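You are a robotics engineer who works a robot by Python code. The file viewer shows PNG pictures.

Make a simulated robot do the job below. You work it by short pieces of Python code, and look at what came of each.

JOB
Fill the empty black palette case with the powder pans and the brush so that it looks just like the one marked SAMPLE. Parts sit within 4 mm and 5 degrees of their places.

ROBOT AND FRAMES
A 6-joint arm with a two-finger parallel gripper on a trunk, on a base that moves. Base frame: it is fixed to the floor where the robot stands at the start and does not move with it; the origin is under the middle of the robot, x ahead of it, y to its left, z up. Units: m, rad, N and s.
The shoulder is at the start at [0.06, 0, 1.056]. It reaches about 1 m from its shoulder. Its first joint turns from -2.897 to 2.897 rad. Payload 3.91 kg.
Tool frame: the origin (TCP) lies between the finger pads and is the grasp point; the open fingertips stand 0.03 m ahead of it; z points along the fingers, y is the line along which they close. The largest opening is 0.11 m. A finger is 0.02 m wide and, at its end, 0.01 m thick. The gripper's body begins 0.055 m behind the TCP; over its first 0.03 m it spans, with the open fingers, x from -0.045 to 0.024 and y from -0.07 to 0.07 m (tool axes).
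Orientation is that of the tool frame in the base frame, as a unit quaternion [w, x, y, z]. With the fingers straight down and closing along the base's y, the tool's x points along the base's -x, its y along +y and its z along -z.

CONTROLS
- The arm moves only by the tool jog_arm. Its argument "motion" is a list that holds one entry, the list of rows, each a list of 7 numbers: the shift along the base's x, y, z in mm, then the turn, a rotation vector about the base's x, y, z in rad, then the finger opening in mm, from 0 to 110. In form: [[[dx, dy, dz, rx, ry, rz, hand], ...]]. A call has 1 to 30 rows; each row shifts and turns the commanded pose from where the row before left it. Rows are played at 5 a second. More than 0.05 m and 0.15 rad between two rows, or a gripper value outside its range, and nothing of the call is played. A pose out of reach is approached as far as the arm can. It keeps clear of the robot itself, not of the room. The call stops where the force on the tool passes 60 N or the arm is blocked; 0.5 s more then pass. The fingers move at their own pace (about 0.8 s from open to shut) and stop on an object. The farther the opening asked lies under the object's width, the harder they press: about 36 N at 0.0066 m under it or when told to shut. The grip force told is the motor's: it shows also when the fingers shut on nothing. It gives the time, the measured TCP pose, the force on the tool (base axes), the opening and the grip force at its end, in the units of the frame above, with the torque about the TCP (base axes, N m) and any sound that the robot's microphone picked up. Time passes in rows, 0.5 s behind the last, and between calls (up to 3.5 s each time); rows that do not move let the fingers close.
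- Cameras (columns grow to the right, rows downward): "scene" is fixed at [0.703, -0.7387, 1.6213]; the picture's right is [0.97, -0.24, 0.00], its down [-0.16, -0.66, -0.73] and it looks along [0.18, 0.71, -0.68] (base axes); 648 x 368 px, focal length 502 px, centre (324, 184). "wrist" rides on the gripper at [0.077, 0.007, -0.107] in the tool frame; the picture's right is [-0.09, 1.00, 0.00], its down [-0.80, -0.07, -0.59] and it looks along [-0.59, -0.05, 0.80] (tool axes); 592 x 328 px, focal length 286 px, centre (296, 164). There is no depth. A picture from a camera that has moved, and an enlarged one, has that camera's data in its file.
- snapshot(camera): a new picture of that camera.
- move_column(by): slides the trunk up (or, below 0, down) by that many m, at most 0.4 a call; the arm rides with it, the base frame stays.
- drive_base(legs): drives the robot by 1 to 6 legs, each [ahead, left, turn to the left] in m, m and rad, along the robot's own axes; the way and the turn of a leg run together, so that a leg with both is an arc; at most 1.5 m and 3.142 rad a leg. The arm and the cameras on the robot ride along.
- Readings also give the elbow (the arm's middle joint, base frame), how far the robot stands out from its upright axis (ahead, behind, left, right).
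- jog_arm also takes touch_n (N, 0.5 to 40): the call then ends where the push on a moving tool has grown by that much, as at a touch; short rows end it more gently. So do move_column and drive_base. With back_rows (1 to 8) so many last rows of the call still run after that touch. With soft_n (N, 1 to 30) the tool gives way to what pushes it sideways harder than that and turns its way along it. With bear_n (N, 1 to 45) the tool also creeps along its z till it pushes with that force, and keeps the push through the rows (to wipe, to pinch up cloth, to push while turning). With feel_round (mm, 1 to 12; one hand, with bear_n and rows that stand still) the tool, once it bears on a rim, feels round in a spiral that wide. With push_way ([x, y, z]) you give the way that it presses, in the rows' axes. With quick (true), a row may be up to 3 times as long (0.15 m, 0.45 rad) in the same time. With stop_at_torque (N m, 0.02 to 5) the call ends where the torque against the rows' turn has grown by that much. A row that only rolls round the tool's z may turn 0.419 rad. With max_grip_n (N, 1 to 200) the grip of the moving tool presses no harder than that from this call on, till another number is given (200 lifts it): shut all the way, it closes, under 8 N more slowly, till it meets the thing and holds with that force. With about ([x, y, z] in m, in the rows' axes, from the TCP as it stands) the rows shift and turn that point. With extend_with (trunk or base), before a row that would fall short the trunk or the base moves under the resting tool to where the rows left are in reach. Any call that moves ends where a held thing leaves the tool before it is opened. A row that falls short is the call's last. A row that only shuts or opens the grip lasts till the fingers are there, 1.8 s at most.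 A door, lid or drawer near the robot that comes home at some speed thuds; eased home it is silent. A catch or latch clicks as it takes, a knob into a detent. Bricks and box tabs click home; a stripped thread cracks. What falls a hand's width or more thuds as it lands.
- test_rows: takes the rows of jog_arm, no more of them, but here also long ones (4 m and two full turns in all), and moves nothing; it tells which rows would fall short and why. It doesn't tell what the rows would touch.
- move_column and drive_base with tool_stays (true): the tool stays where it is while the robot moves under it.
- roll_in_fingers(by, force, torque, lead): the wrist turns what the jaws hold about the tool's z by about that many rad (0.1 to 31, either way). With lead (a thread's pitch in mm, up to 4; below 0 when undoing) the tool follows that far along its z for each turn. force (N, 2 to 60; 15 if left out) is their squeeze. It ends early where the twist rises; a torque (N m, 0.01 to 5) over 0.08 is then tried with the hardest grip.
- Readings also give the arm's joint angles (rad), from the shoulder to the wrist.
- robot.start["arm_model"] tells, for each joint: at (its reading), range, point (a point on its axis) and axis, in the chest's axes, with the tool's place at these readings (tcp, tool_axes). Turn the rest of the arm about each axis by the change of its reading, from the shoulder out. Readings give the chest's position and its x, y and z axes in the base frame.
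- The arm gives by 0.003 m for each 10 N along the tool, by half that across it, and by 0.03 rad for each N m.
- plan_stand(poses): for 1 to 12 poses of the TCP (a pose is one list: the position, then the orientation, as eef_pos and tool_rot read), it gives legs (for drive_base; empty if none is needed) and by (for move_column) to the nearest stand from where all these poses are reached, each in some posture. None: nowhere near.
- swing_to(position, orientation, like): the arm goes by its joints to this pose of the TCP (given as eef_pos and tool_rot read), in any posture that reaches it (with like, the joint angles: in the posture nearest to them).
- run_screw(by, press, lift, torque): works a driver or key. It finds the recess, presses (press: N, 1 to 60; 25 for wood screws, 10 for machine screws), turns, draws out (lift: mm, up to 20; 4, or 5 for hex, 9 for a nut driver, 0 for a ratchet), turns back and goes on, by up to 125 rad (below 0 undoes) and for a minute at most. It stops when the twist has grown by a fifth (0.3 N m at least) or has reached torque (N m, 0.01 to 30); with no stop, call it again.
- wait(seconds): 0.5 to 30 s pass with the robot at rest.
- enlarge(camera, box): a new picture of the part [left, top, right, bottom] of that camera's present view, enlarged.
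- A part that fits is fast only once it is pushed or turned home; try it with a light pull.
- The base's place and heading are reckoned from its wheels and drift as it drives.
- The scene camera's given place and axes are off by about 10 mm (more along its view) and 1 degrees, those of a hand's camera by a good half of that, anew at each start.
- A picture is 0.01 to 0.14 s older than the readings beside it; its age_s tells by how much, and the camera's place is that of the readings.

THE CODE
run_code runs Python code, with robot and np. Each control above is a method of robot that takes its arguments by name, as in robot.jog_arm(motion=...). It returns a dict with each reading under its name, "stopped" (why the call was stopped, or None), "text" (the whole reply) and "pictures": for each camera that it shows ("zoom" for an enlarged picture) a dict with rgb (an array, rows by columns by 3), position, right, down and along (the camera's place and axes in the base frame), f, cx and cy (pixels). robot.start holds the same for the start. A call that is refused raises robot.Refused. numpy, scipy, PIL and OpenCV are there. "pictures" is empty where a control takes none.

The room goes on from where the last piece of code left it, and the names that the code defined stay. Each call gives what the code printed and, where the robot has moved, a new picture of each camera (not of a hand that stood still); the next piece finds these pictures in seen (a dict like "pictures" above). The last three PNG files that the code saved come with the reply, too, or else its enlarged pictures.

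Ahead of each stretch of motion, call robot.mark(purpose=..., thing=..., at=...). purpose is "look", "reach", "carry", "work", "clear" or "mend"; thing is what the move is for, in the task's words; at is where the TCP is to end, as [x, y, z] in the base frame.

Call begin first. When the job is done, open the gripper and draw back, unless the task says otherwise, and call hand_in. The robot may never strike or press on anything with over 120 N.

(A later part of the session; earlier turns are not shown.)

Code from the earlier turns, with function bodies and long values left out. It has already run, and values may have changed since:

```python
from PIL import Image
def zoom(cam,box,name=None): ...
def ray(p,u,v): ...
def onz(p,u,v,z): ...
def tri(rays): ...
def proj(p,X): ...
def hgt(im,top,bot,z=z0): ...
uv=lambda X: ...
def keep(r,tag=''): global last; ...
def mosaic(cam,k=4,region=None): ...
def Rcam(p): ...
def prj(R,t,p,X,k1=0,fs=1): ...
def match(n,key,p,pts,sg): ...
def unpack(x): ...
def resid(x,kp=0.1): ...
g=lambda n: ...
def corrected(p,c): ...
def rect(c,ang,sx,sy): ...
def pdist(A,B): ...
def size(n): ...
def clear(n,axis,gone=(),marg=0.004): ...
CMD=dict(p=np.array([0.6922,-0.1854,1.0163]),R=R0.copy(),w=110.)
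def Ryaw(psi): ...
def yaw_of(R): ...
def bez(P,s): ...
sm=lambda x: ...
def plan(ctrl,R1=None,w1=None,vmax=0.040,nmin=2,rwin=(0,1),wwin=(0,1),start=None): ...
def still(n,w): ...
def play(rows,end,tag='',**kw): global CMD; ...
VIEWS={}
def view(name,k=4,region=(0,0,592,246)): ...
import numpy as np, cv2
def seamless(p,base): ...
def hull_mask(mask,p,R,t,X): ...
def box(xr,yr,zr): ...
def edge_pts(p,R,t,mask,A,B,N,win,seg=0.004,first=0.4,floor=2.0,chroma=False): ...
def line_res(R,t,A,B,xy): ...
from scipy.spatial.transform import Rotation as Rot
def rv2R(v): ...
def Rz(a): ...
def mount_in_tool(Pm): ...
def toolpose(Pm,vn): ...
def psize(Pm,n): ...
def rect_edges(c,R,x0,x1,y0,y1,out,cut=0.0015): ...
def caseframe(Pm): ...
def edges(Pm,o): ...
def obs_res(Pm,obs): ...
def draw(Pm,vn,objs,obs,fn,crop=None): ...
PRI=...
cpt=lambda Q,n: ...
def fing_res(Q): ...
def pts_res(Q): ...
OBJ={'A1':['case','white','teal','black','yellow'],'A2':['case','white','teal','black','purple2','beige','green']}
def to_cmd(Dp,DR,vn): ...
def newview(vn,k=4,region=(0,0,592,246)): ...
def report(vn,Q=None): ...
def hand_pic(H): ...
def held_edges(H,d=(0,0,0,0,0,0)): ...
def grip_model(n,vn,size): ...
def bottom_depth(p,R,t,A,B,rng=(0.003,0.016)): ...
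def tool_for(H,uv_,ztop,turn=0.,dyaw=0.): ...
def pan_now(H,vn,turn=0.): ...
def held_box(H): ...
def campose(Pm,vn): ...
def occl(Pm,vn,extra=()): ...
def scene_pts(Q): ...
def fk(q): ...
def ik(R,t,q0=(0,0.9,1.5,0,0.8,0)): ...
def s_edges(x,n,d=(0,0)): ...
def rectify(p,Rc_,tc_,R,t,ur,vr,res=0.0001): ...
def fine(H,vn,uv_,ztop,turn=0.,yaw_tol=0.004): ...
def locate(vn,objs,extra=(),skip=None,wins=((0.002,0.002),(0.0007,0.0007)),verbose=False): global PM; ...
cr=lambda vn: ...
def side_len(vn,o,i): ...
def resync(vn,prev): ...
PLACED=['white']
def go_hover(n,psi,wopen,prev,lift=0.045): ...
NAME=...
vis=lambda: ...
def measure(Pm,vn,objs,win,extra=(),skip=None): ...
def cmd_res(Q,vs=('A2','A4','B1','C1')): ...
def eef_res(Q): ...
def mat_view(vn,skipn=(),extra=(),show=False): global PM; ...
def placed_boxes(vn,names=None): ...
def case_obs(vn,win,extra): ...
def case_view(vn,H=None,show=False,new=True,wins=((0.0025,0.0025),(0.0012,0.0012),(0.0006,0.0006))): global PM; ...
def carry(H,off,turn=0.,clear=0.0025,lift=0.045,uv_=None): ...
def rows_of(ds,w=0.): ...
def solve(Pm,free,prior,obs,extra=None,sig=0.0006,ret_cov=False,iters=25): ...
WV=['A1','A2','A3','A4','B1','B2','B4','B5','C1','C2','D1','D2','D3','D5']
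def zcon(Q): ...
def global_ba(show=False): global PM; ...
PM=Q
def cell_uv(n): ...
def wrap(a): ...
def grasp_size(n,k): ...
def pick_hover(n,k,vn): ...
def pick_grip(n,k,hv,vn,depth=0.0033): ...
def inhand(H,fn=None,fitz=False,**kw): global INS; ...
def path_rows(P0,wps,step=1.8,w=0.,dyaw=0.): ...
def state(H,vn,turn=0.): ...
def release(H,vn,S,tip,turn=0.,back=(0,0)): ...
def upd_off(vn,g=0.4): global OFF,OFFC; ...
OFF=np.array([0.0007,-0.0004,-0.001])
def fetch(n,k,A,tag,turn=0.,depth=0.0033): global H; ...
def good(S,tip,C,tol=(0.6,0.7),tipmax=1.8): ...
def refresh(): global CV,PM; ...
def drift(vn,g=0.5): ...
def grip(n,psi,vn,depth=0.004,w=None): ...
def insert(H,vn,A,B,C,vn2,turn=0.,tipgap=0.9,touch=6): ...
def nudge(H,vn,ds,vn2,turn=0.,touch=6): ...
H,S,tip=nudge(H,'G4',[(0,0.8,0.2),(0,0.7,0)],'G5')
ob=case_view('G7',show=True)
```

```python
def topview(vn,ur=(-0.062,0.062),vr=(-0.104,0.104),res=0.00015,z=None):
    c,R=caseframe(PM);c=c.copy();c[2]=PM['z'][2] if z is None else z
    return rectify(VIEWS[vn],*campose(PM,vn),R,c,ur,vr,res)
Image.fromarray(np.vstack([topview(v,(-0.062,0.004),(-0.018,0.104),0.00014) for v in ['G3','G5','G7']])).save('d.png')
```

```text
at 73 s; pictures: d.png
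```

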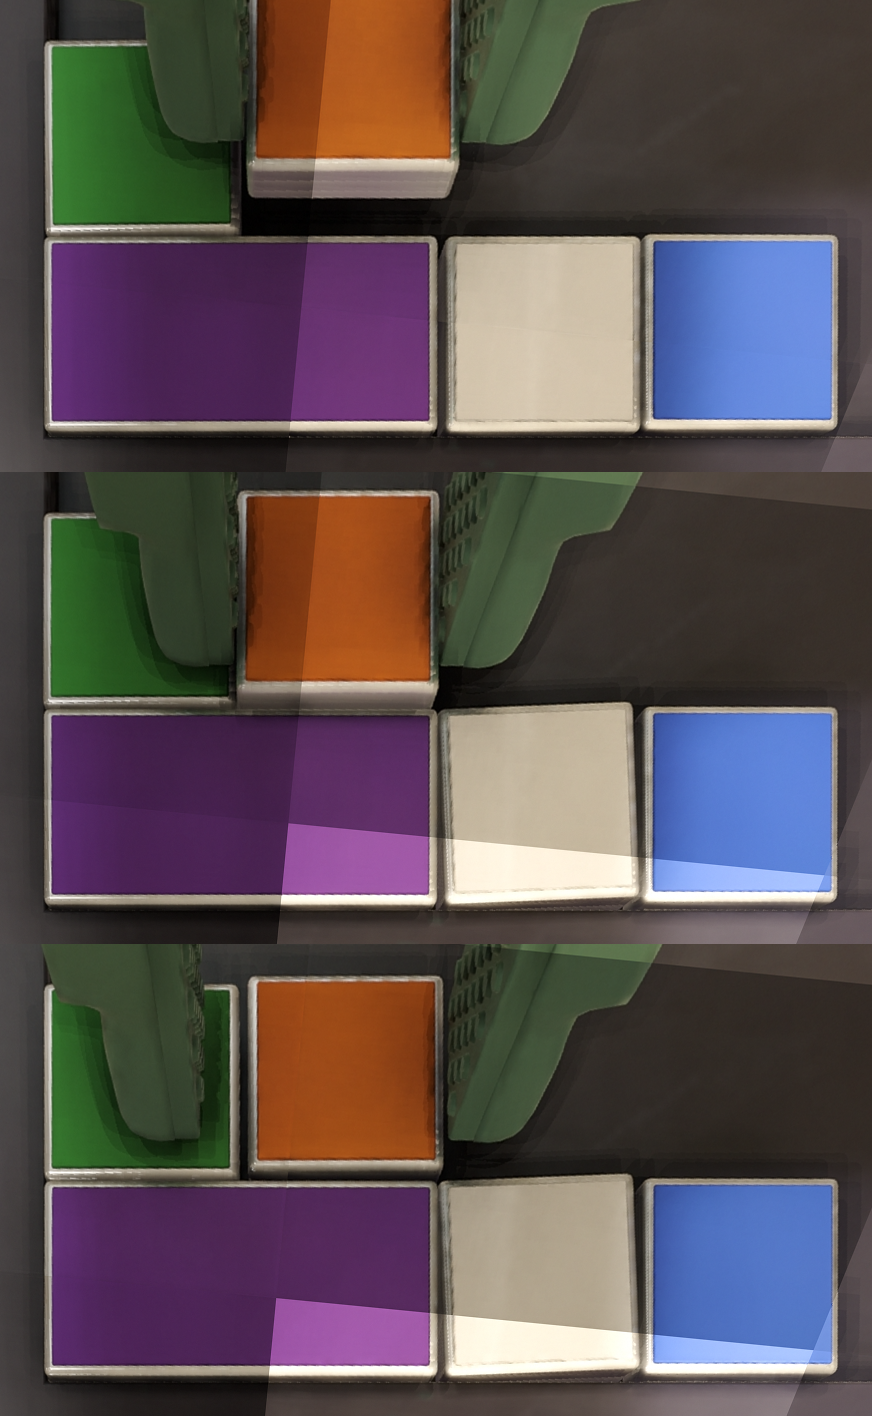

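```python
_plan=plan
def plan(ctrl,R1=None,w1=None,rwin=(0,1),**kw):
    if R1 is not None and rwin!=(0,1) and np.linalg.norm(Rot.from_matrix(R1@CMD['R'].T).as_rotvec())>0.8:rwin=(0.07,0.93)
    return _plan(ctrl,R1,w1,rwin=rwin,**kw)
PM['@white']=np.array([-0.0418,0.0283,0.033]);PRI['@white']=(PM['@white'].copy(),np.array([.0007,.0007,.015]))
for m in PLACED:
    if m!='white':PRI['@'+m]=(PM['@'+m].copy(),np.array([.0007,.0007,.012]))
upd_off('G7',0.25);print(OFF)
ok=fetch('black',-1,(-12.3,26.6),'H')
```

```text
[ 0.0007 -0.0002 -0.0008]
hover black t 77.3 pos [0.8274 0.1669 0.8558] q [ 0.001  0.564  0.826 -0.001] F [-0.5, 0.3, -0.3] w 0.0358 g 0.0 stop None
   cmd [0.8266 0.1672 0.8564] read-cmd mm [ 0.8 -0.3 -0.6] rot [-0.0028 -0.0005  0.0027] rows 20
H1 tool [0.8267 0.1665 0.8551] yaw -1.1994 tilt [-0.0019 -0.0026] true-cmd [ 0.04 -0.67 -1.31] [-0.0026  0.0019  0.0015] true-eef [-0.7 -0.4 -0.7] v [-0.2  0.1  0.3  0.2  2.  -0.5]
  pan in tool frame mm [ 0.4  1.  37.5] yaw off -0.0007 {0: (-0.05, 7), 1: (-0.05, 7), 2: (0.0, 6), 3: (0.0, 5)}
grip black t 79.2 pos [0.8265 0.1663 0.8435] q [-0.003  0.565  0.825  0.   ] F [-0.1, 0.1, 0.7] w 0.0267 g 9.5 stop None
   cmd [0.8271 0.1675 0.8454] read-cmd mm [-0.6 -1.2 -1.9] rot [ 0.0034  0.005  -0.0001] rows 5
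H2 tool [0.8269 0.1662 0.8444] yaw -1.2006 tilt [-0.0053  0.0042] true-cmd [-0.15 -1.38 -0.99] [0.0042 0.0053 0.0003] true-eef [ 0.4 -0.1  0.9] v [-0.9 -0.2 -1.5  0.6  1.3 -0.1]
  in hand black t mm [ 0.34  0.15 26.73] rot [-0.0034 -0.0058  0.0008] moved [ 0.22 -0.01 -0.    0.    0.   -0.81] {0: (-0.03, 11), 1: (-0.02, 11), 2: (-0.03, 11), 3: (-0.04, 11)}
  grip depth mm 3.27 x from hover 0.56
  in hand black t mm [ 0.33  0.15 26.73] rot [-0.0034 -0.0058  0.001 ] moved [ 0.01 -0.   -0.    0.    0.   -0.19] {0: (-0.03, 11), 1: (-0.02, 11), 2: (-0.03, 11), 3: (-0.04, 11)}
carry black t 83.9 pos [ 0.8348 -0.0979  0.8575] q [ 0.001 -0.119  0.993  0.   ] F [-0.2, -0.1, -0.2] w 0.0267 g 8.9 stop None
   cmd [ 0.8354 -0.0961  0.8579] read-cmd mm [-0.6 -1.8 -0.4] rot [ 0.0002 -0.002   0.003 ] rows 20
  in hand black t mm [ 0.29  0.15 26.73] rot [-0.0034 -0.0058  0.0008] moved [ 0.05  0.   -0.   -0.    0.    0.23] {0: (-0.05, 11), 1: (-0.03, 11), 2: (-0.06, 11), 3: (-0.05, 11)}
('H3', '@white') {0: (-0.04, 6), 1: (-0.43, 6), 2: (-0.02, 6), 3: (-0.37, 6)}
H3 tool [ 0.8353 -0.097   0.8576] yaw 0.2377 tilt [0.0003 0.0017] true-cmd [-0.1  -0.94 -0.28] [ 0.0017 -0.0003  0.0021] true-eef [0.5 0.9 0.1] v [ 0.9  0.5 -0.8  0.7 -0.6 -1.6]
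  pan u,v [-12.6   26.48] foot over tops 3.64 tips over tops 9.17 rot [ 0.005  -0.0064  0.0018] meanF [-0.31, 0.16, 0.16] T [0.04, -0.03, -0.02]
   {'white': (-42.1, 28.1, 37.7), 'blue': (-42.2, 0.0, -2.1), 'purple2': (-42.5, 70.4, -0.3), 'green': (-14.9, 84.3, 0.7), 'orange': (-13.7, 55.6, 2.7)}
at 84 s; pictures: scene, wrist, h.png, d.png
```

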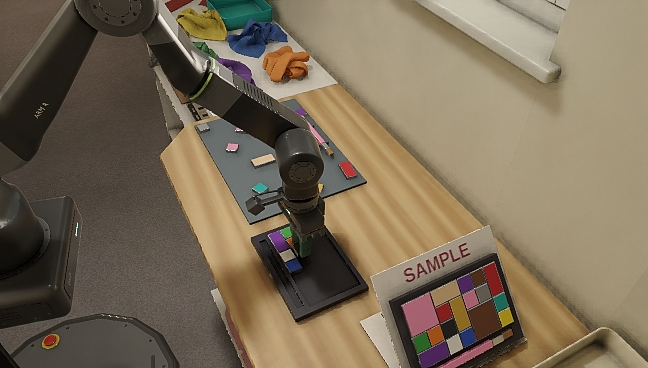

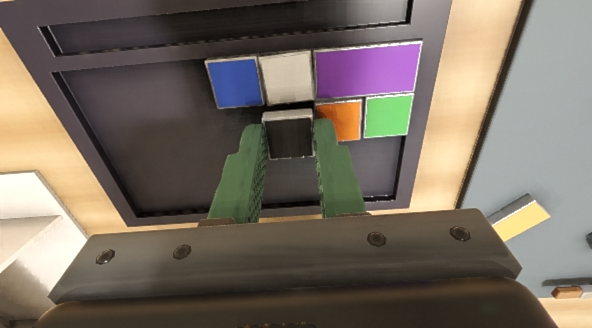

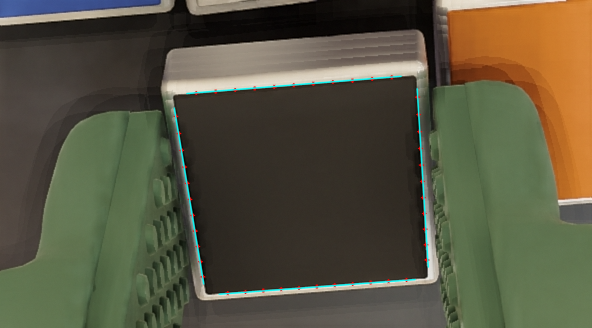

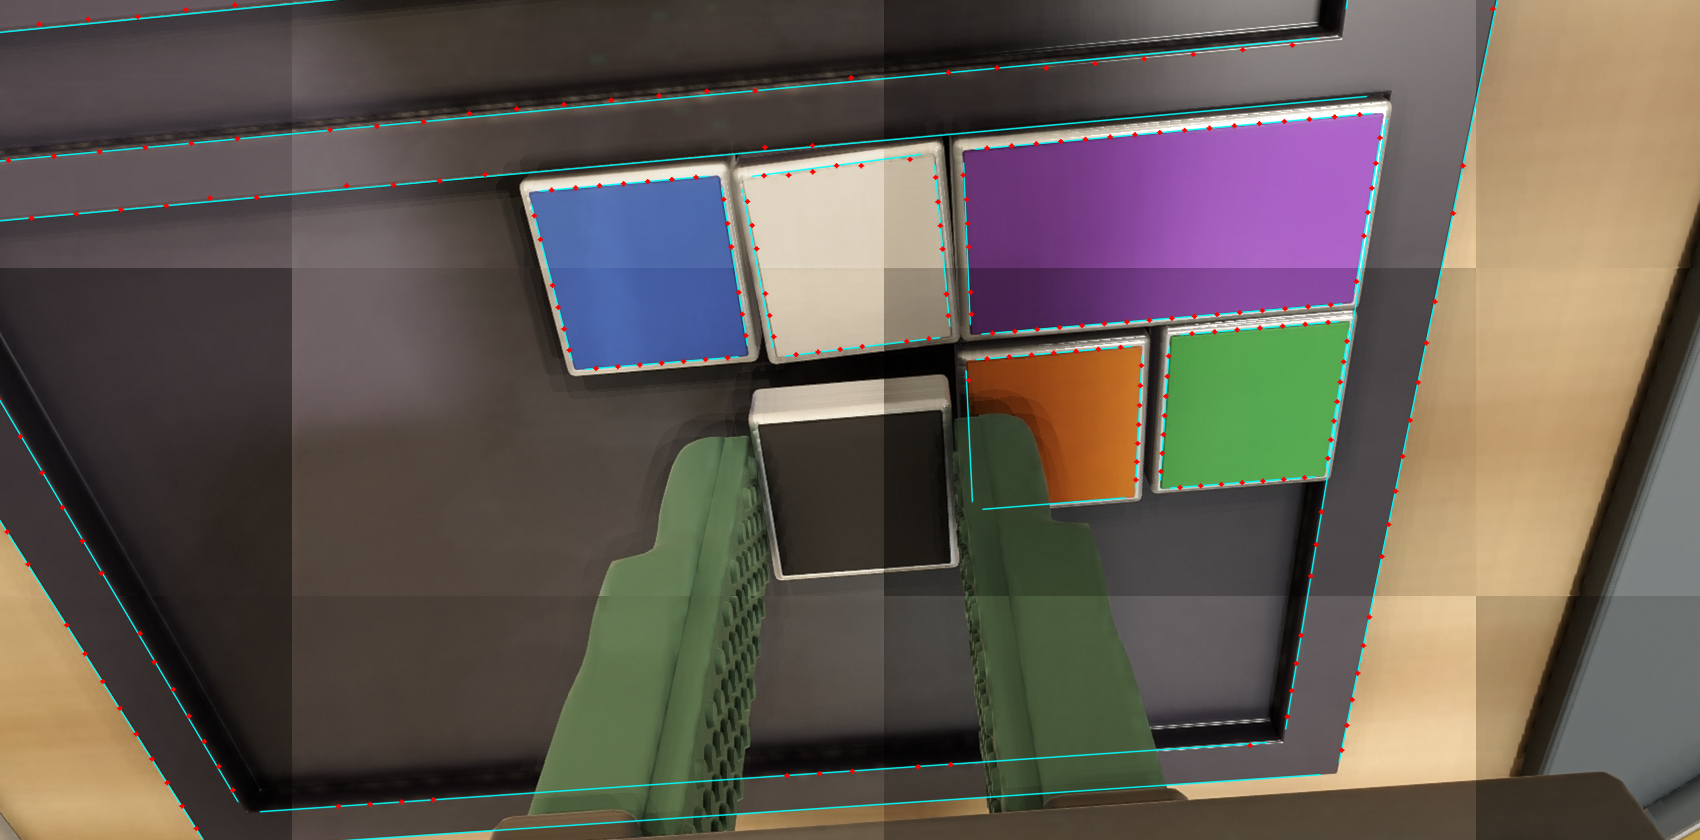

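```python
def seat(H,vn,wps,vn2,turn=0.,tipgap=1.0,touch=7,dg=0.55):
    """waypoints (u,v,foot over the tops[,rows]) in mm; None stands for the height of release"""
    S,tip,rv_=state(H,vn,turn);zf=S[2]-tip+tipgap
    S=S+caseframe(PM)[1].T@drift(vn,dg)*1000
    wps=[(q[0],q[1],zf if q[2] is None else max(q[2],zf))+tuple(q[3:]) for q in wps if not(q[2] is not None and q[2]>0 and S[2]<q[2]+0.7)]
    rows,end=path_rows(S,wps,dyaw=-rv_[2]*0.7 if abs(rv_[2])>0.006 else 0.)
    off=toolpose(PM,vn)[1]-CMD['p']+drift(vn,dg)
    r=play(rows,end,'insert '+H['n'],touch_n=touch)
    H=inhand(H);ob=case_view(vn2,H)
    if r['stopped']:CMD['p']=toolpose(PM,vn2)[1]-off;VIEWS[vn2]['cmd']=dict(CMD)
    S,tip,rv_=state(H,vn2,turn)
    print('  ',{m:tuple(float(v) for v in (PM['@'+m]*1000).round(1)) for m in PLACED})
    zoom('wrist',[196,75,196+592/3,75+328/3],'wz1')
    return H,S,tip
def meanF():
    f=last.get('mean force');return caseframe(PM)[1].T@np.array(f if f is not None else last['ft_force'])
def release(H,vn,S,tip,turn=0.,F=None):
    """ease off any side load or tip contact, then open"""
    n=H['n'];w=round(last['grip_width']*1000+5.5,1);F=meanF() if F is None else F
    robot.mark(purpose='clear',thing=NAME[n],at=[float(v) for v in CMD['p']])
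    rows=[];end=dict(CMD)
    b=[F[0]*0.4 if abs(F[0])>0.9 else 0,F[1]*0.6 if abs(F[1])>0.8 else 0,min(0.8-tip,1.3) if tip<0.35 else 0]
    if np.abs(b).max()>0:
        rows,end=rows_of([np.clip(b,-1.5,1.5),(0,0,0)]);print('  ease',np.round(b,2))
    r=play(rows+still(3,w),dict(end,w=w),'release '+n)
    PLACED.append(n);PM['@'+n]=np.r_[S[:2]/1000,0.];PRI['@'+n]=(PM['@'+n].copy(),np.array([.001,.001,.03]))
    newview(vn)
    # find the dropped pan first with a wide search
    case_view(vn,new=False,wins=((0.0025,0.0025),))
    best=None
    for du in (-0.001,0,0.001):
        for dv in (-0.001,0,0.001):
            Q=dict(PM);Q['@'+n]=PM['@'+n]+[du,dv,0]
            for win in ((0.0009,0.0009),(0.0005,0.0005)):
                ob=measure(Q,vn,['@'+n],win)
                if ob:Q=solve(Q,['@'+n],PRI,ob,iters=8)
            if not ob:continue
            R,t=campose(Q,vn);E=edges(Q,'@'+n);sc=sum((np.abs(line_res(R,t,E[i][0],E[i][1],xy))<0.0008).sum() for _,_,i,xy in ob)
            if best is None or sc>best[0]:best=(sc,Q['@'+n])
    PM['@'+n]=best[1];PRI['@'+n]=(best[1].copy(),np.array([.001,.001,.03]))
    ob=case_view(vn,new=False,wins=((0.001,0.001),(0.0009,0.0009),(0.0006,0.0006)))
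    print('  placed',n,(PM['@'+n]*1000).round(2),'nominal',(cell_uv(n)*1000).round(1),obs_res(PM,ob).get((vn,'@'+n)))
    for m in PLACED:PRI['@'+m]=(PM['@'+m].copy(),np.array([.0007,.0007,.015]))
    print('  ',{m:tuple(float(v) for v in (PM['@'+m]*1000).round(1)) for m in PLACED})
    Image.fromarray(topview(vn,res=0.00018)).save('top.png');upd_off(vn,0.25)
    return ob
H,S,tip=seat(H,'H3',[(-12.4,26.6,0.9),(-12.4,26.6,-1.3),(-12.5,27.8,-2.8,1),(-12.7,29.0,-4.0,1),(-13.6,29.2,None,1),(-14.8,29.2,None,1),(-15.6,29.2,None,1),(-15.2,29.2,None,1)],'H4')
print(meanF())
if good(S,tip,(-14.8,28.8),(0.6,0.8)):
    ob=release(H,'H5',S,tip)
```

```text
pan u,v [-12.6   26.48] foot over tops 3.64 tips over tops 9.17 rot [ 0.005  -0.0064  0.0018] meanF [-0.31, 0.16, 0.16] T [0.04, -0.03, -0.02]
insert black t 86.5 pos [ 0.8318 -0.0945  0.8493] q [ 0.001 -0.119  0.993  0.   ] F [1.7, -0.2, -0.3] w 0.0267 g 9.7 stop None
   cmd [ 0.832  -0.0942  0.85  ] read-cmd mm [-0.2 -0.3 -0.7] rot [ 0.0002 -0.002   0.003 ] rows 12
  in hand black t mm [ 0.29  0.14 26.73] rot [-0.0034 -0.0058  0.0005] moved [-0.   -0.01 -0.   -0.    0.    0.26] {0: (-0.05, 11), 1: (-0.03, 11), 2: (-0.06, 11), 3: (-0.05, 11)}
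H4 tool [ 0.8321 -0.0946  0.8495] yaw 0.2372 tilt [0.002  0.0011] true-cmd [ 0.01 -0.42 -0.51] [ 0.0011 -0.002   0.0017] true-eef [ 0.3 -0.1  0.2] v [ 0.2 -0.3  0.4  0.3  0.8 -1.3]
  pan u,v [-15.15  29.54] foot over tops -4.51 tips over tops 1.03 rot [ 0.0041 -0.008   0.0017] meanF [1.56, -0.85, 0.17] T [-0.01, -0.08, -0.01]
   {'white': (-42.2, 28.5, 16.6), 'blue': (-42.2, 0.1, -1.9), 'purple2': (-42.5, 70.5, -0.5), 'green': (-14.9, 84.4, 0.8), 'orange': (-13.8, 57.0, 0.1)}
[ 1.3191 -1.19    0.17  ]
  ease [ 0.53 -0.71  0.  ]
release black t 87.8 pos [ 0.8332 -0.0945  0.8493] q [ 0.    -0.119  0.993  0.   ] F [0.1, 0.4, 0.8] w 0.0319 g 0.0 stop None
   cmd [ 0.8327 -0.0948  0.85  ] read-cmd mm [ 0.5  0.3 -0.7] rot [0.    0.    0.003] rows 5
H5 tool [ 0.8331 -0.0946  0.8489] yaw 0.2374 tilt [-0.0005  0.0004] true-cmd [ 0.41  0.17 -1.08] [0.0004 0.0005 0.0018] true-eef [-0.1 -0.1 -0.4] v [-0.4  0.4 -1.7  0.4  0.4 -1.5]
H5 tool [ 0.8332 -0.0948  0.8491] yaw 0.2376 tilt [-0.0021  0.0025] true-cmd [ 0.47 -0.04 -0.89] [0.0025 0.0021 0.002 ] true-eef [-0.  -0.3 -0.2] v [-0.1 -0.1 -1.4  2.5  2.  -1.4]
  placed black [-13.62  29.35  -0.45] nominal [-14.  28.] {0: (-0.01, 6), 1: (-0.01, 6), 2: (-0.02, 7), 3: (-0.03, 7)}
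   {'white': (-42.3, 28.4, 23.1), 'blue': (-42.1, -0.0, -1.7), 'purple2': (-42.5, 70.5, 0.1), 'green': (-14.8, 84.4, 0.8), 'orange': (-13.7, 56.9, -0.1), 'black': (-13.6, 29.3, -0.4)}
at 88 s; pictures: scene, wrist, wz1.png, top.png
```

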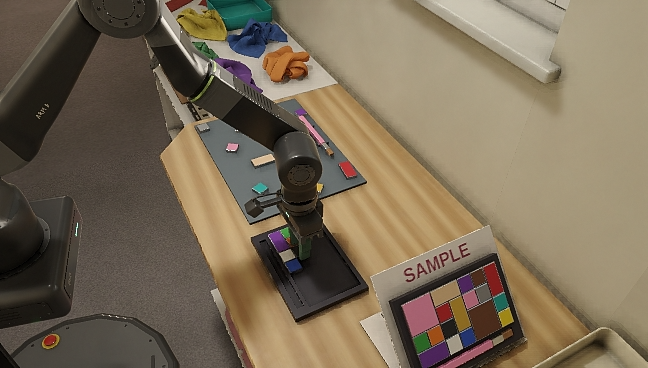

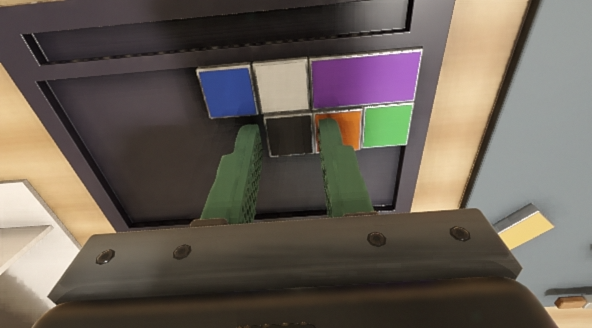

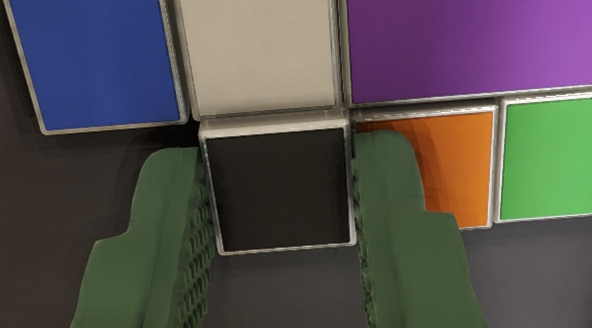

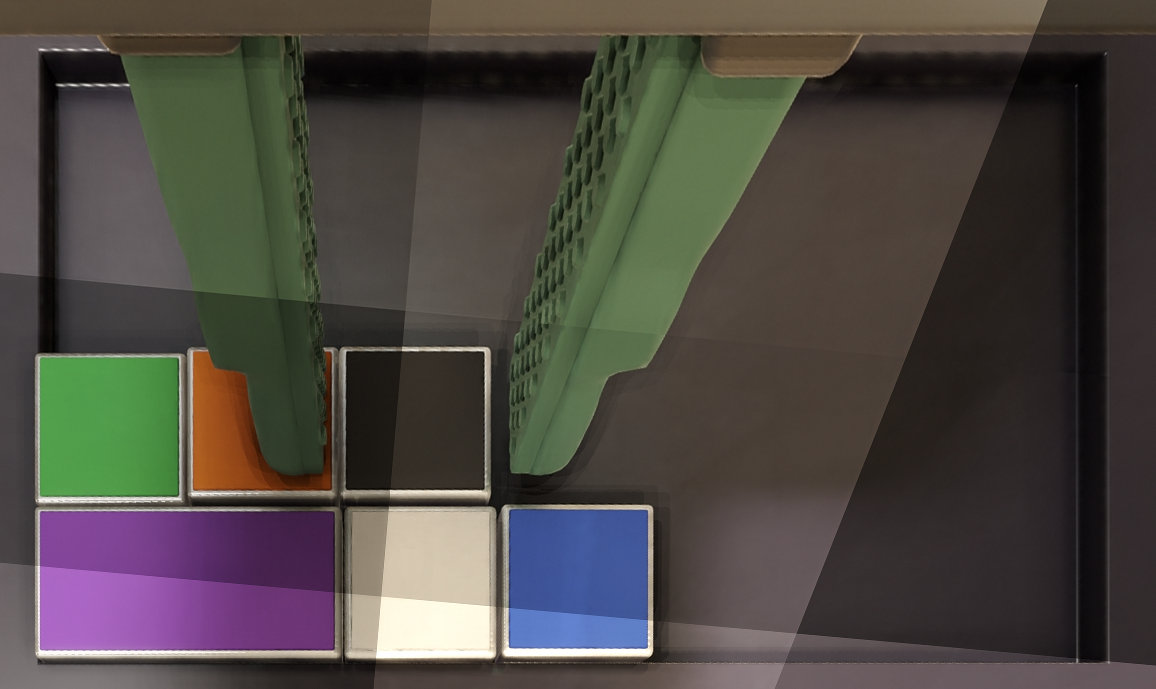

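```python
ok=fetch('red1',0,(15.4,28.3),'I')
```

```text
hover red1 t 93.0 pos [0.8756 0.3664 0.8544] q [-0.001  0.143  0.99  -0.002] F [0.3, -0.3, 0.8] w 0.0378 g 0.0 stop None
   cmd [0.8747 0.368  0.8565] read-cmd mm [ 0.9 -1.6 -2.1] rot [-0.0037  0.0026  0.0054] rows 20
I1 tool [0.8752 0.3662 0.8556] yaw -0.2884 tilt [-0.0009 -0.0009] true-cmd [ 0.52 -1.77 -0.81] [-0.0009  0.0009  0.0039] true-eef [-0.4 -0.2  1.2] v [ 0.4 -1.6  0.4  1.7  1.8  0.3]
  pan in tool frame mm [ 0.4  1.2 38. ] yaw off -0.0049 {0: (0.0, 5), 1: (0.0, 6), 2: (-0.04, 7), 3: (-0.04, 7)}
grip red1 t 95.1 pos [0.8755 0.3673 0.8432] q [-0.002  0.143  0.99   0.   ] F [0.3, -0.4, -0.7] w 0.027 g 6.7 stop None
   cmd [0.8747 0.3686 0.8452] read-cmd mm [ 0.8 -1.3 -2. ] rot [0.0006 0.004  0.0054] rows 5
I2 tool [0.8753 0.3677 0.8447] yaw -0.2892 tilt [-0.0067  0.0011] true-cmd [ 0.59 -0.92 -0.51] [0.0011 0.0067 0.0031] true-eef [-0.2  0.4  1.5] v [-0.2 -1.1 -0.3  2.4  3.  -1.1]
  in hand red1 t mm [-0.9   0.09 26.99] rot [-0.0009 -0.0068  0.0033] moved [ 0.85 -0.07  0.    0.   -0.   -3.26] {0: (0.04, 10), 1: (0.02, 10), 2: (0.01, 10), 3: (0.02, 10)}
  grip depth mm 3.01 x from hover -0.06
  in hand red1 t mm [-0.81  0.1  26.83] rot [-0.0009 -0.0068  0.0036] moved [-0.1   0.02  0.16  0.   -0.   -0.38] {0: (0.02, 10), 1: (0.02, 10), 2: (0.0, 10), 3: (0.01, 10)}
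carry red1 t 99.8 pos [ 0.8617 -0.0876  0.8577] q [ 0.    -0.117  0.993 -0.001] F [-0.4, 0.5, -0.2] w 0.027 g 6.3 stop None
   cmd [ 0.8608 -0.088   0.8578] read-cmd mm [ 0.9  0.4 -0.1] rot [-0.002  -0.0002 -0.0036] rows 20
  in hand red1 t mm [-0.87  0.11 26.83] rot [-0.0009 -0.0068  0.0039] moved [ 0.07  0.01 -0.    0.   -0.   -0.28] {0: (0.0, 10), 1: (0.0, 10), 2: (-0.03, 10), 3: (-0.03, 10)}
I3 tool [ 0.8609 -0.0891  0.8575] yaw 0.2333 tilt [-0.0008 -0.0021] true-cmd [ 0.14 -1.08 -0.29] [-0.0021  0.0008 -0.005 ] true-eef [-0.8 -1.5 -0.2] v [-0.1 -0.9 -0.9 -0.  -0.1 -1.9]
  pan u,v [15.3  28.11] foot over tops 3.43 tips over tops 9.06 rot [-0.001  -0.0055 -0.0057] meanF [0.07, -0.02, -0.33] T [0.0, -0.01, -0.01]
   {'white': (-42.7, 28.4, 3.7), 'blue': (-42.2, 0.2, -2.6), 'purple2': (-42.6, 70.4, 0.8), 'green': (-14.9, 84.4, 0.4), 'orange': (-13.8, 57.0, 0.7), 'black': (-13.7, 29.5, -0.4)}
at 100 s; pictures: scene, wrist, h.png, d.png
```

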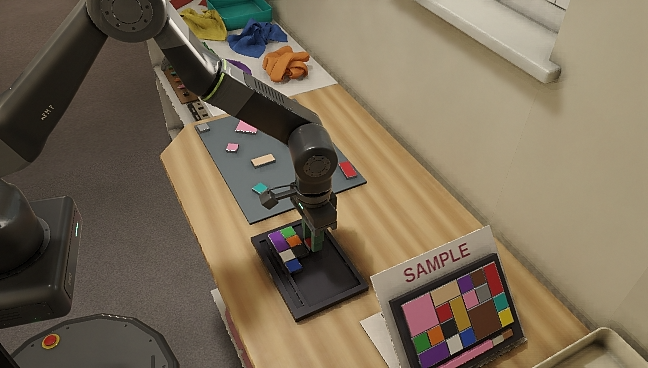

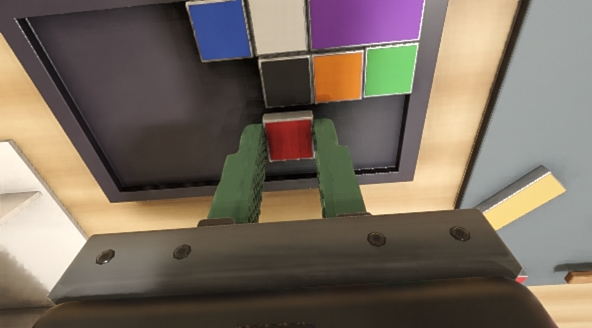

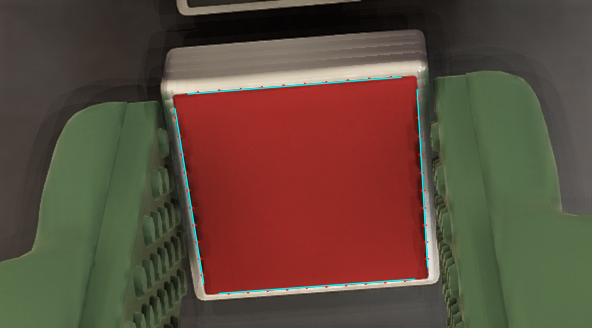

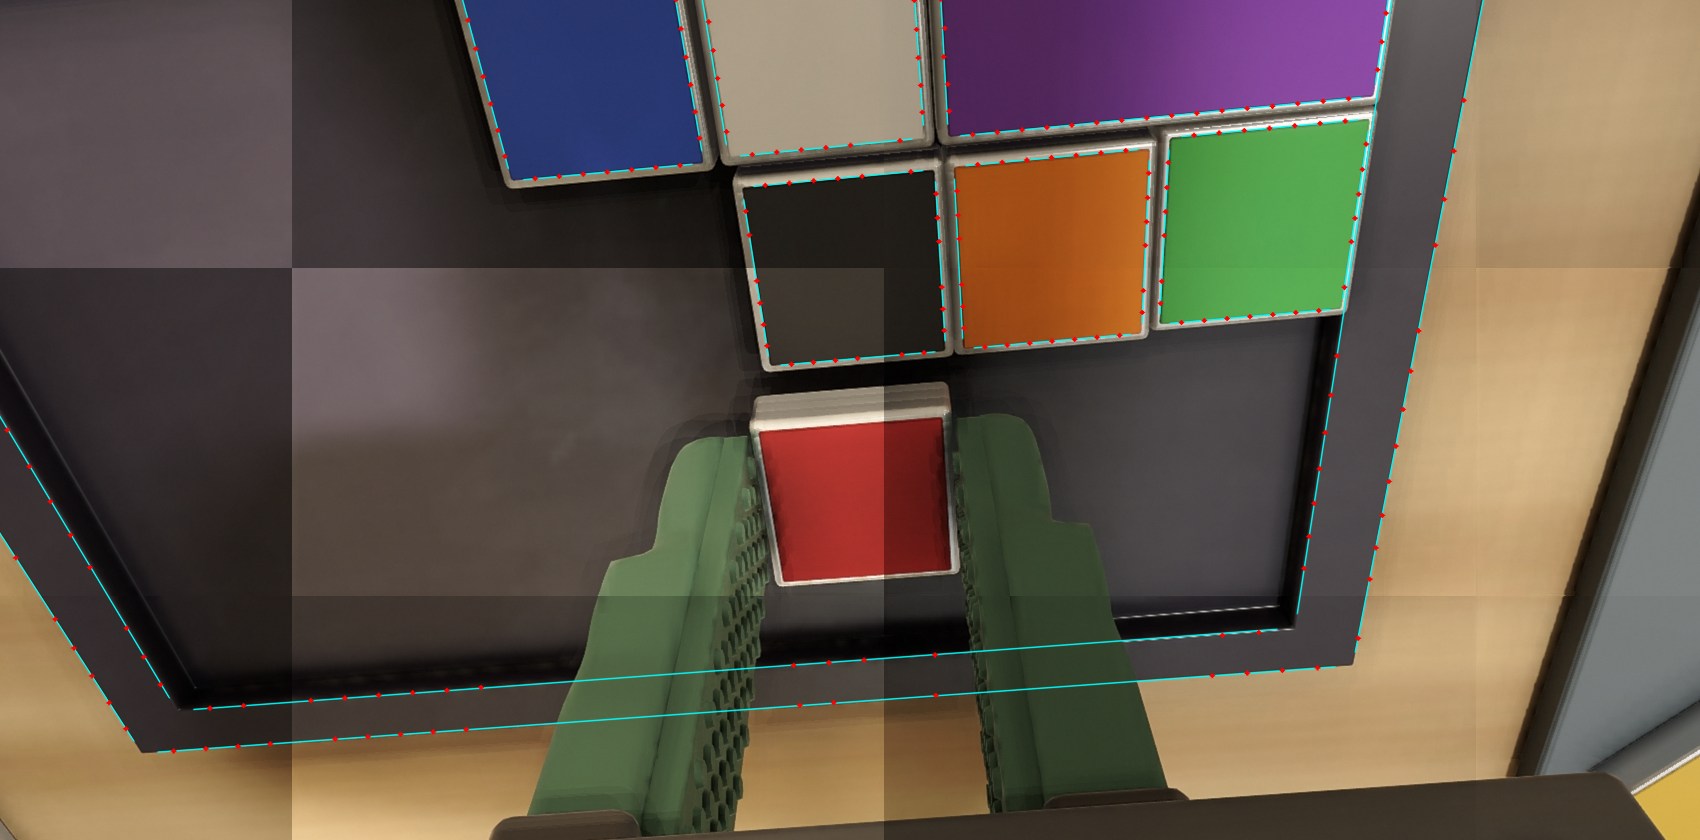

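```python
H,S,tip=seat(H,'I3',[(15.2,28.4,0.9),(15.1,28.4,-1.5),(14.4,28.4,-5.3),(13.6,28.4,-7.0,1),(12.8,28.4,None,1),(12.3,28.4,None,1)],'I4',tipgap=-2.4)
F=meanF();print(F)
if good(S,tip,(12.7,28.4),(0.6,1.0)):
    F[0]=F[0] if F[0]>3 else 0;F[1]=0
    ob=release(H,'I5',S,2,F=F)
```

```text
pan u,v [15.3  28.11] foot over tops 3.43 tips over tops 9.06 rot [-0.001  -0.0055 -0.0057] meanF [0.07, -0.02, -0.33] T [0.0, -0.01, -0.01]
insert red1 t 102.4 pos [ 0.859  -0.0903  0.8458] q [ 0.    -0.117  0.993 -0.001] F [0.2, -0.3, 0.4] w 0.027 g 6.1 stop None
   cmd [ 0.8577 -0.0885  0.8465] read-cmd mm [ 1.3 -1.8 -0.7] rot [-0.002  -0.0002 -0.0036] rows 12
  in hand red1 t mm [-0.87  0.12 26.83] rot [-0.0009 -0.0068  0.0038] moved [-0.    0.01 -0.    0.    0.    0.16] {0: (0.0, 10), 1: (-0.0, 10), 2: (-0.03, 10), 3: (-0.04, 10)}
I4 tool [ 0.8592 -0.0902  0.8458] yaw 0.2335 tilt [-0.0009 -0.0013] true-cmd [ 1.47 -1.66 -0.76] [-0.0013  0.0008 -0.0047] true-eef [ 0.2  0.1 -0. ] v [ 0.2  0.3 -0.5 -1.3 -0.1  0.2]
  pan u,v [13.33 27.49] foot over tops -8.31 tips over tops -2.69 rot [-0.0002 -0.0057 -0.0054] meanF [0.03, 0.18, -0.25] T [0.01, 0.03, -0.02]
   {'white': (-42.7, 28.3, 7.3), 'blue': (-42.2, 0.1, -2.8), 'purple2': (-42.6, 70.4, 1.1), 'green': (-14.9, 84.4, 0.7), 'orange': (-13.8, 56.9, 0.1), 'black': (-14.5, 29.3, -4.0)}
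[ 0.0711  0.1681 -0.25  ]
at 102 s; pictures: scene, wrist, wz1.png
```

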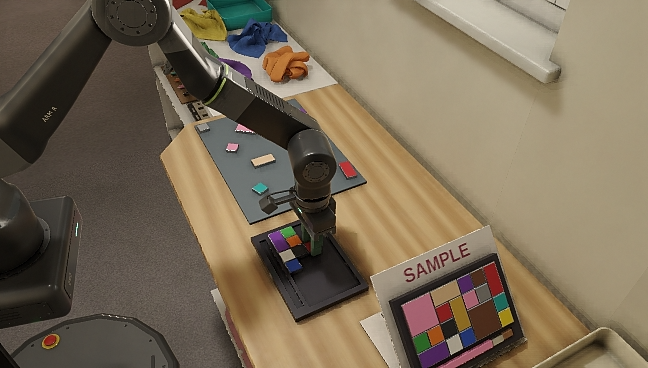

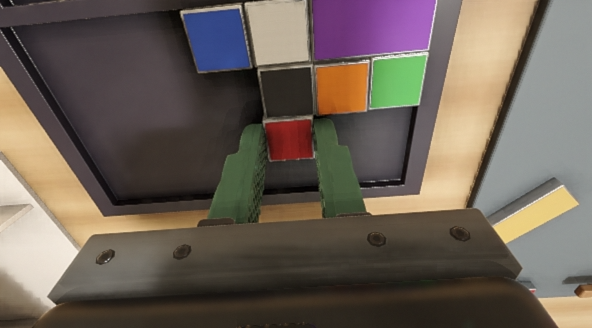

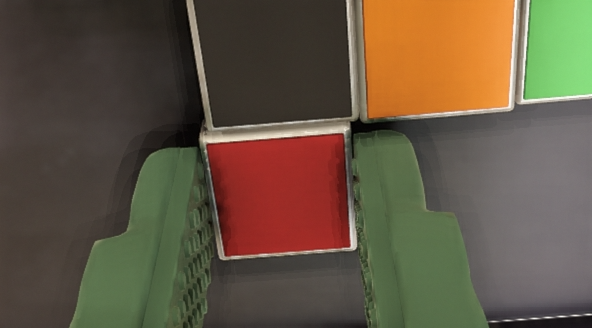

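```python
ob=release(H,'I5',S,2,F=np.zeros(3));WV+=['H5','I5']
refresh()
ok=fetch('pink4',0,(29.0,70.3),'J')
```

```text
release red1 t 103.6 pos [ 0.8587 -0.0901  0.8453] q [-0.001 -0.122  0.993 -0.001] F [0.4, -1.0, -0.9] w 0.032 g 0.1 stop None
   cmd [ 0.8577 -0.0885  0.8465] read-cmd mm [ 1.  -1.6 -1.2] rot [-0.0022  0.0017  0.0063] rows 3
I5 tool [ 0.8589 -0.0899  0.8452] yaw 0.2415 tilt [-0.0015 -0.0021] true-cmd [ 1.22 -1.43 -1.33] [-0.0021  0.0015  0.0033] true-eef [ 0.2  0.2 -0.1] v [ 0.3 -0.3 -1.2 -0.6  0.1  0. ]
I5 tool [ 0.8589 -0.09    0.8452] yaw 0.2417 tilt [-0.0017 -0.0017] true-cmd [ 1.23 -1.47 -1.29] [-0.0017  0.0017  0.0034] true-eef [ 0.2  0.1 -0.1] v [ 0.3 -0.4 -1.1 -0.2  0.3  0.2]
  placed red1 [13.05 27.65  4.15] nominal [14. 28.] {0: (0.0, 6), 1: (0.0, 5), 2: (-0.03, 7), 3: (-0.03, 7)}
   {'white': (-42.6, 28.4, 6.4), 'blue': (-42.2, 0.2, -3.0), 'purple2': (-42.5, 70.4, 0.3), 'green': (-14.9, 84.4, 0.3), 'orange': (-13.8, 56.9, -0.1), 'black': (-14.5, 29.4, -1.7), 'red1': (13.0, 27.7, 4.2)}
mount [ 0.0022 -0.002  -0.0078  0.0083  0.0086  0.0065] [0.0001 0.0002 0.0003 0.0004 0.0005 0.0005]
z [0.8177 0.8151 0.8185] [0.0003 0.0003 0.0003]
pan [0.0279 0.0029] [0. 0.]
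case [ 0.8537 -0.1199  0.235 ] [0.0002 0.0002 0.0005]
dims [0.0564 0.0988 0.0657 0.0901 0.1099 0.0638 0.0783 0.0916] [0.     0.0001 0.0001 0.0001 0.0001 0.     0.0001 0.0001]
tip [0.0095 0.0009 0.0299] [0.0002 0.0002 0.0003]
off [-0.0003 -0.0001  0.0001] [0.0003 0.0003 0.0002]
z constraints [1.6209 1.3664 0.6288] {'@black': array([-13.75,  29.48,  -0.81]), '@blue': array([-42.28,   0.15,  -2.36]), '@green': array([-14.97,  84.49,   1.24]), '@orange': array([-13.84,  57.04,   1.33]), '@purple2': array([-42.59,  70.53,   0.85]), '@red1': array([13.  , 27.73,  4.24])}
hover pink4 t 108.1 pos [0.792  0.3571 0.8553] q [ 0.     0.208  0.978 -0.002] F [-0.4, -0.3, 0.7] w 0.0641 g 0.0 stop None
   cmd [0.7918 0.3581 0.8565] read-cmd mm [ 0.2 -1.  -1.2] rot [-0.0039  0.0008  0.004 ] rows 19
J1 tool [0.7923 0.3573 0.8558] yaw -0.4224 tilt [ 0.0005 -0.0027] true-cmd [ 0.55 -0.79 -0.68] [-0.0027 -0.0005  0.0008] true-eef [0.3 0.2 0.5] v [ 0.  -0.6 -0.3 -1.5 -0.4 -0.9]
  pan in tool frame mm [-0.2 -0.  38.1] yaw off 0.001 {0: (-0.07, 8), 1: (-0.03, 13), 2: (0.03, 16), 3: (0.03, 15)}
grip pink4 t 110.1 pos [0.7917 0.3556 0.8443] q [-0.001  0.209  0.978  0.001] F [0.2, 0.0, -0.3] w 0.0551 g 9.1 stop None
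   cmd [0.7919 0.3581 0.8451] read-cmd mm [-0.2 -2.5 -0.8] rot [0.0024 0.0015 0.0021] rows 5
J2 tool [0.7926 0.3561 0.8446] yaw -0.4231 tilt [-0.0013  0.0003] true-cmd [ 0.69 -1.95 -0.48] [0.0003 0.0013 0.0001] true-eef [0.9 0.5 0.3] v [-0.2 -0.2  0.6 -1.5 -0.8 -0.5]
  in hand pink4 t mm [ 0.61  0.03 26.95] rot [-0.0002 -0.0013 -0.0006] moved [-0.11 -0.13  0.   -0.   -0.    0.6 ] {0: (0.09, 24), 1: (0.4, 24), 2: (0.02, 24), 3: (0.05, 24)}
  grip depth mm 3.05 x from hover 0.5
  in hand pink4 t mm [ 1.1   0.03 26.71] rot [-0.0002 -0.0014  0.0006] moved [-0.49  0.    0.24  0.   -0.   -1.21] {0: (0.35, 24), 1: (0.02, 24), 2: (-0.02, 24), 3: (-0.01, 24)}
carry pink4 t 114.6 pos [ 0.868  -0.0458  0.8577] q [-0.002 -0.117  0.993 -0.003] F [-0.2, 0.0, -1.2] w 0.0552 g 9.7 stop None
   cmd [ 0.866  -0.0433  0.8577] read-cmd mm [ 2.  -2.5  0. ] rot [-0.0064  0.0033 -0.0006] rows 18
  in hand pink4 t mm [ 1.02  0.06 26.71] rot [-0.0002 -0.0014 -0.0012] moved [ 0.09  0.02 -0.   -0.    0.    1.8 ] {0: (-0.01, 24), 1: (-0.0, 24), 2: (-0.02, 24), 3: (-0.03, 24)}
J3 tool [ 0.8685 -0.0452  0.8574] yaw 0.2306 tilt [-0.0038 -0.0032] true-cmd [ 2.51 -1.97 -0.26] [-0.0032  0.0038 -0.0045] true-eef [ 0.5  0.6 -0.3] v [-0.5 -1.1  0.2  0.3  1.6 -0.7]
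  pan u,v [30.69 69.11] foot over tops 3.43 tips over tops 8.94 rot [-0.0021  0.0031 -0.0032] meanF [0.04, -0.24, -0.34] T [0.0, -0.03, -0.01]
   {'white': (-42.5, 28.4, 1.0), 'blue': (-42.1, -0.1, -2.7), 'purple2': (-42.3, 70.5, -0.6), 'green': (-14.7, 84.5, -0.6), 'orange': (-13.6, 56.8, -0.8), 'black': (-14.4, 29.4, -2.3), 'red1': (13.2, 27.6, 2.9)}
at 115 s; pictures: scene, wrist, top.png, h.png, d.png
```

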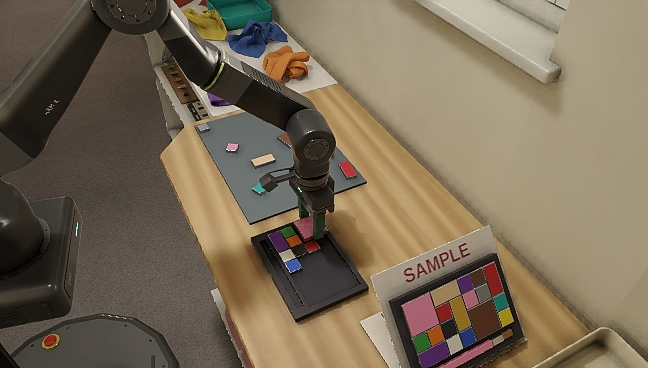

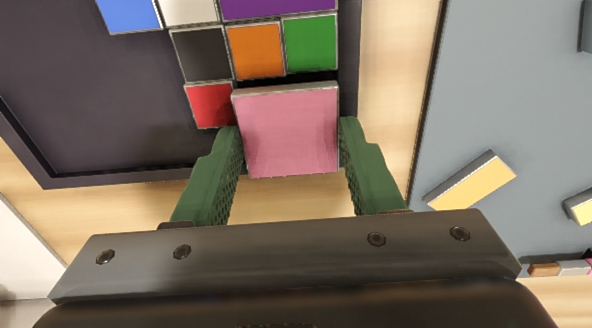

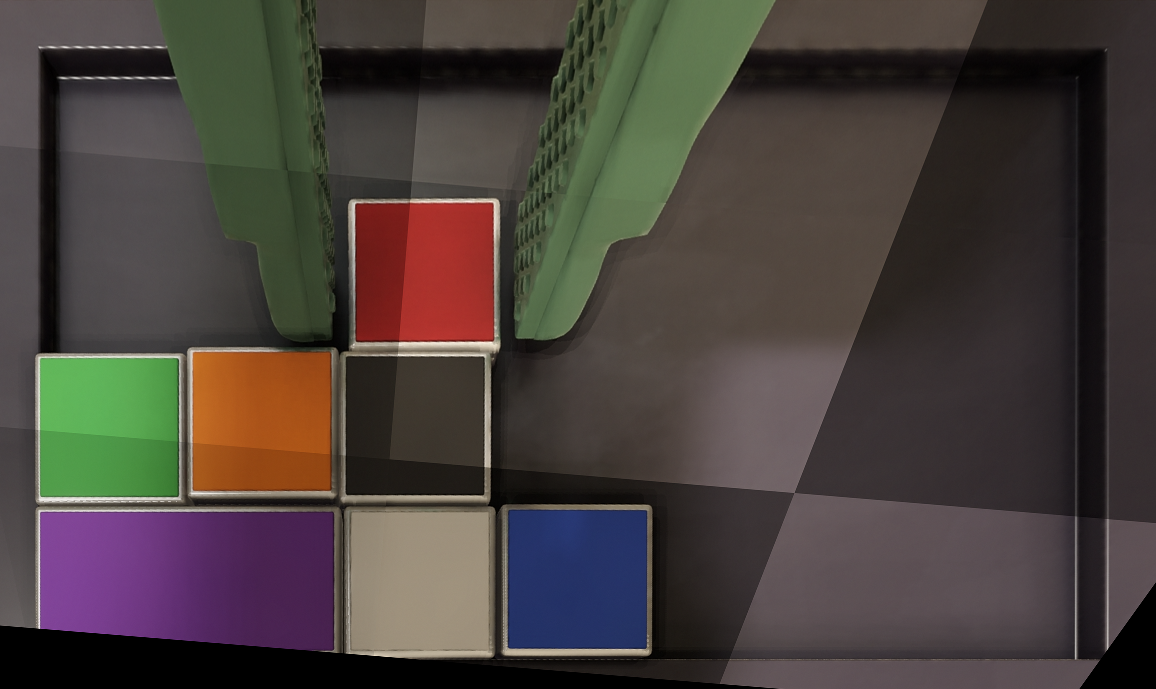

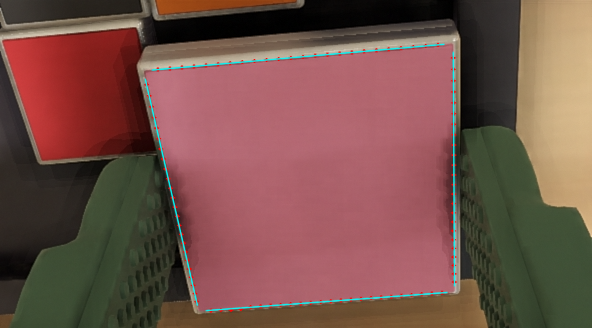

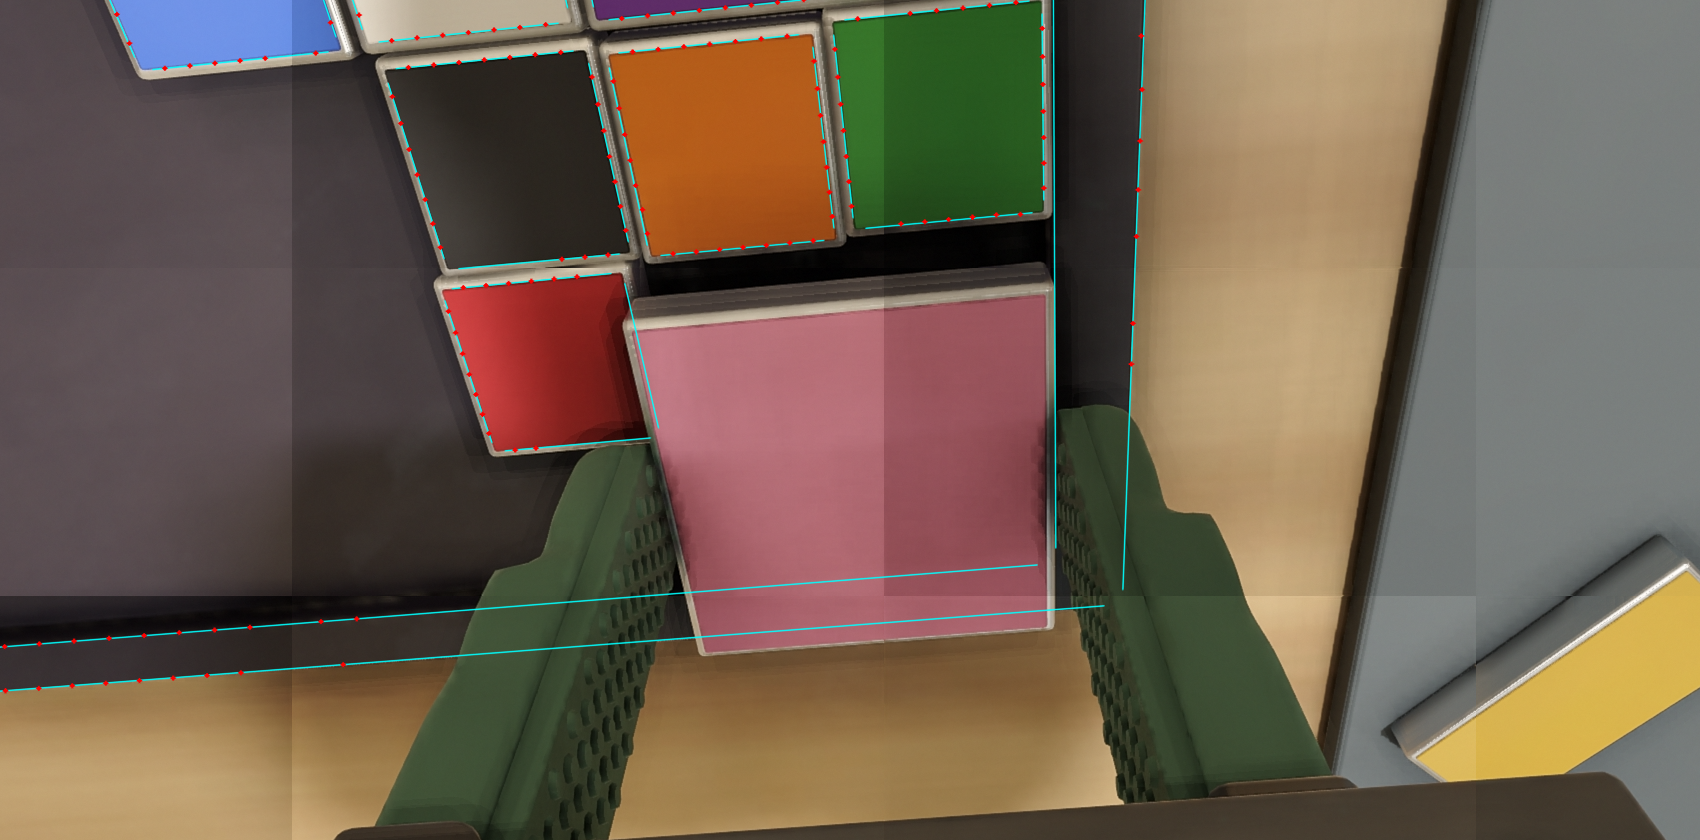

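```python
H,S,tip=seat(H,'J3',[(29.5,70.3,0.9),(29.4,70.4,-0.6,1),(29.2,70.4,-1.5,1),(28.0,70.2,-1.6,1),(27.0,70.0,-1.6,1),(26.6,70.0,-1.6,1)],'J4',dg=0.45)
print(meanF())
```

```text
pan u,v [30.69 69.11] foot over tops 3.43 tips over tops 8.94 rot [-0.0021  0.0031 -0.0032] meanF [0.04, -0.24, -0.34] T [0.0, -0.03, -0.01]
insert pink4 t 116.5 pos [ 0.863  -0.0456  0.8516] q [-0.001 -0.117  0.993 -0.003] F [1.9, 0.0, 0.0] w 0.0552 g 9.3 stop None
   cmd [ 0.8625 -0.0436  0.8528] read-cmd mm [ 0.5 -2.  -1.2] rot [-0.0062  0.0013 -0.0006] rows 9
  in hand pink4 t mm [ 1.01  0.06 26.71] rot [-0.0002 -0.0014 -0.0011] moved [ 0.01 -0.   -0.   -0.   -0.   -0.1 ] {0: (0.01, 24), 1: (0.01, 24), 2: (-0.03, 24), 3: (-0.03, 24)}
J4 tool [ 0.8641 -0.0451  0.852 ] yaw 0.2321 tilt [-0.0015 -0.0043] true-cmd [ 1.64 -1.47 -0.82] [-0.0043  0.0015 -0.003 ] true-eef [1.1 0.5 0.4] v [-0.6 -0.7 -0.7 -0.4  1.1 -3.1]
  pan u,v [26.5  70.24] foot over tops -2.02 tips over tops 3.49 rot [-0.0036  0.0011 -0.0019] meanF [1.79, 0.16, 0.52] T [-0.02, -0.08, 0.04]
   {'white': (-42.6, 28.6, 4.1), 'blue': (-42.1, 0.2, -1.0), 'purple2': (-42.4, 70.5, -0.7), 'green': (-14.9, 84.4, -1.0), 'orange': (-15.0, 56.8, -2.0), 'black': (-14.9, 29.4, 8.2), 'red1': (13.2, 27.7, 3.5)}
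[ 1.778  -0.2612  0.52  ]
at 117 s; pictures: scene, wrist, wz1.png
```

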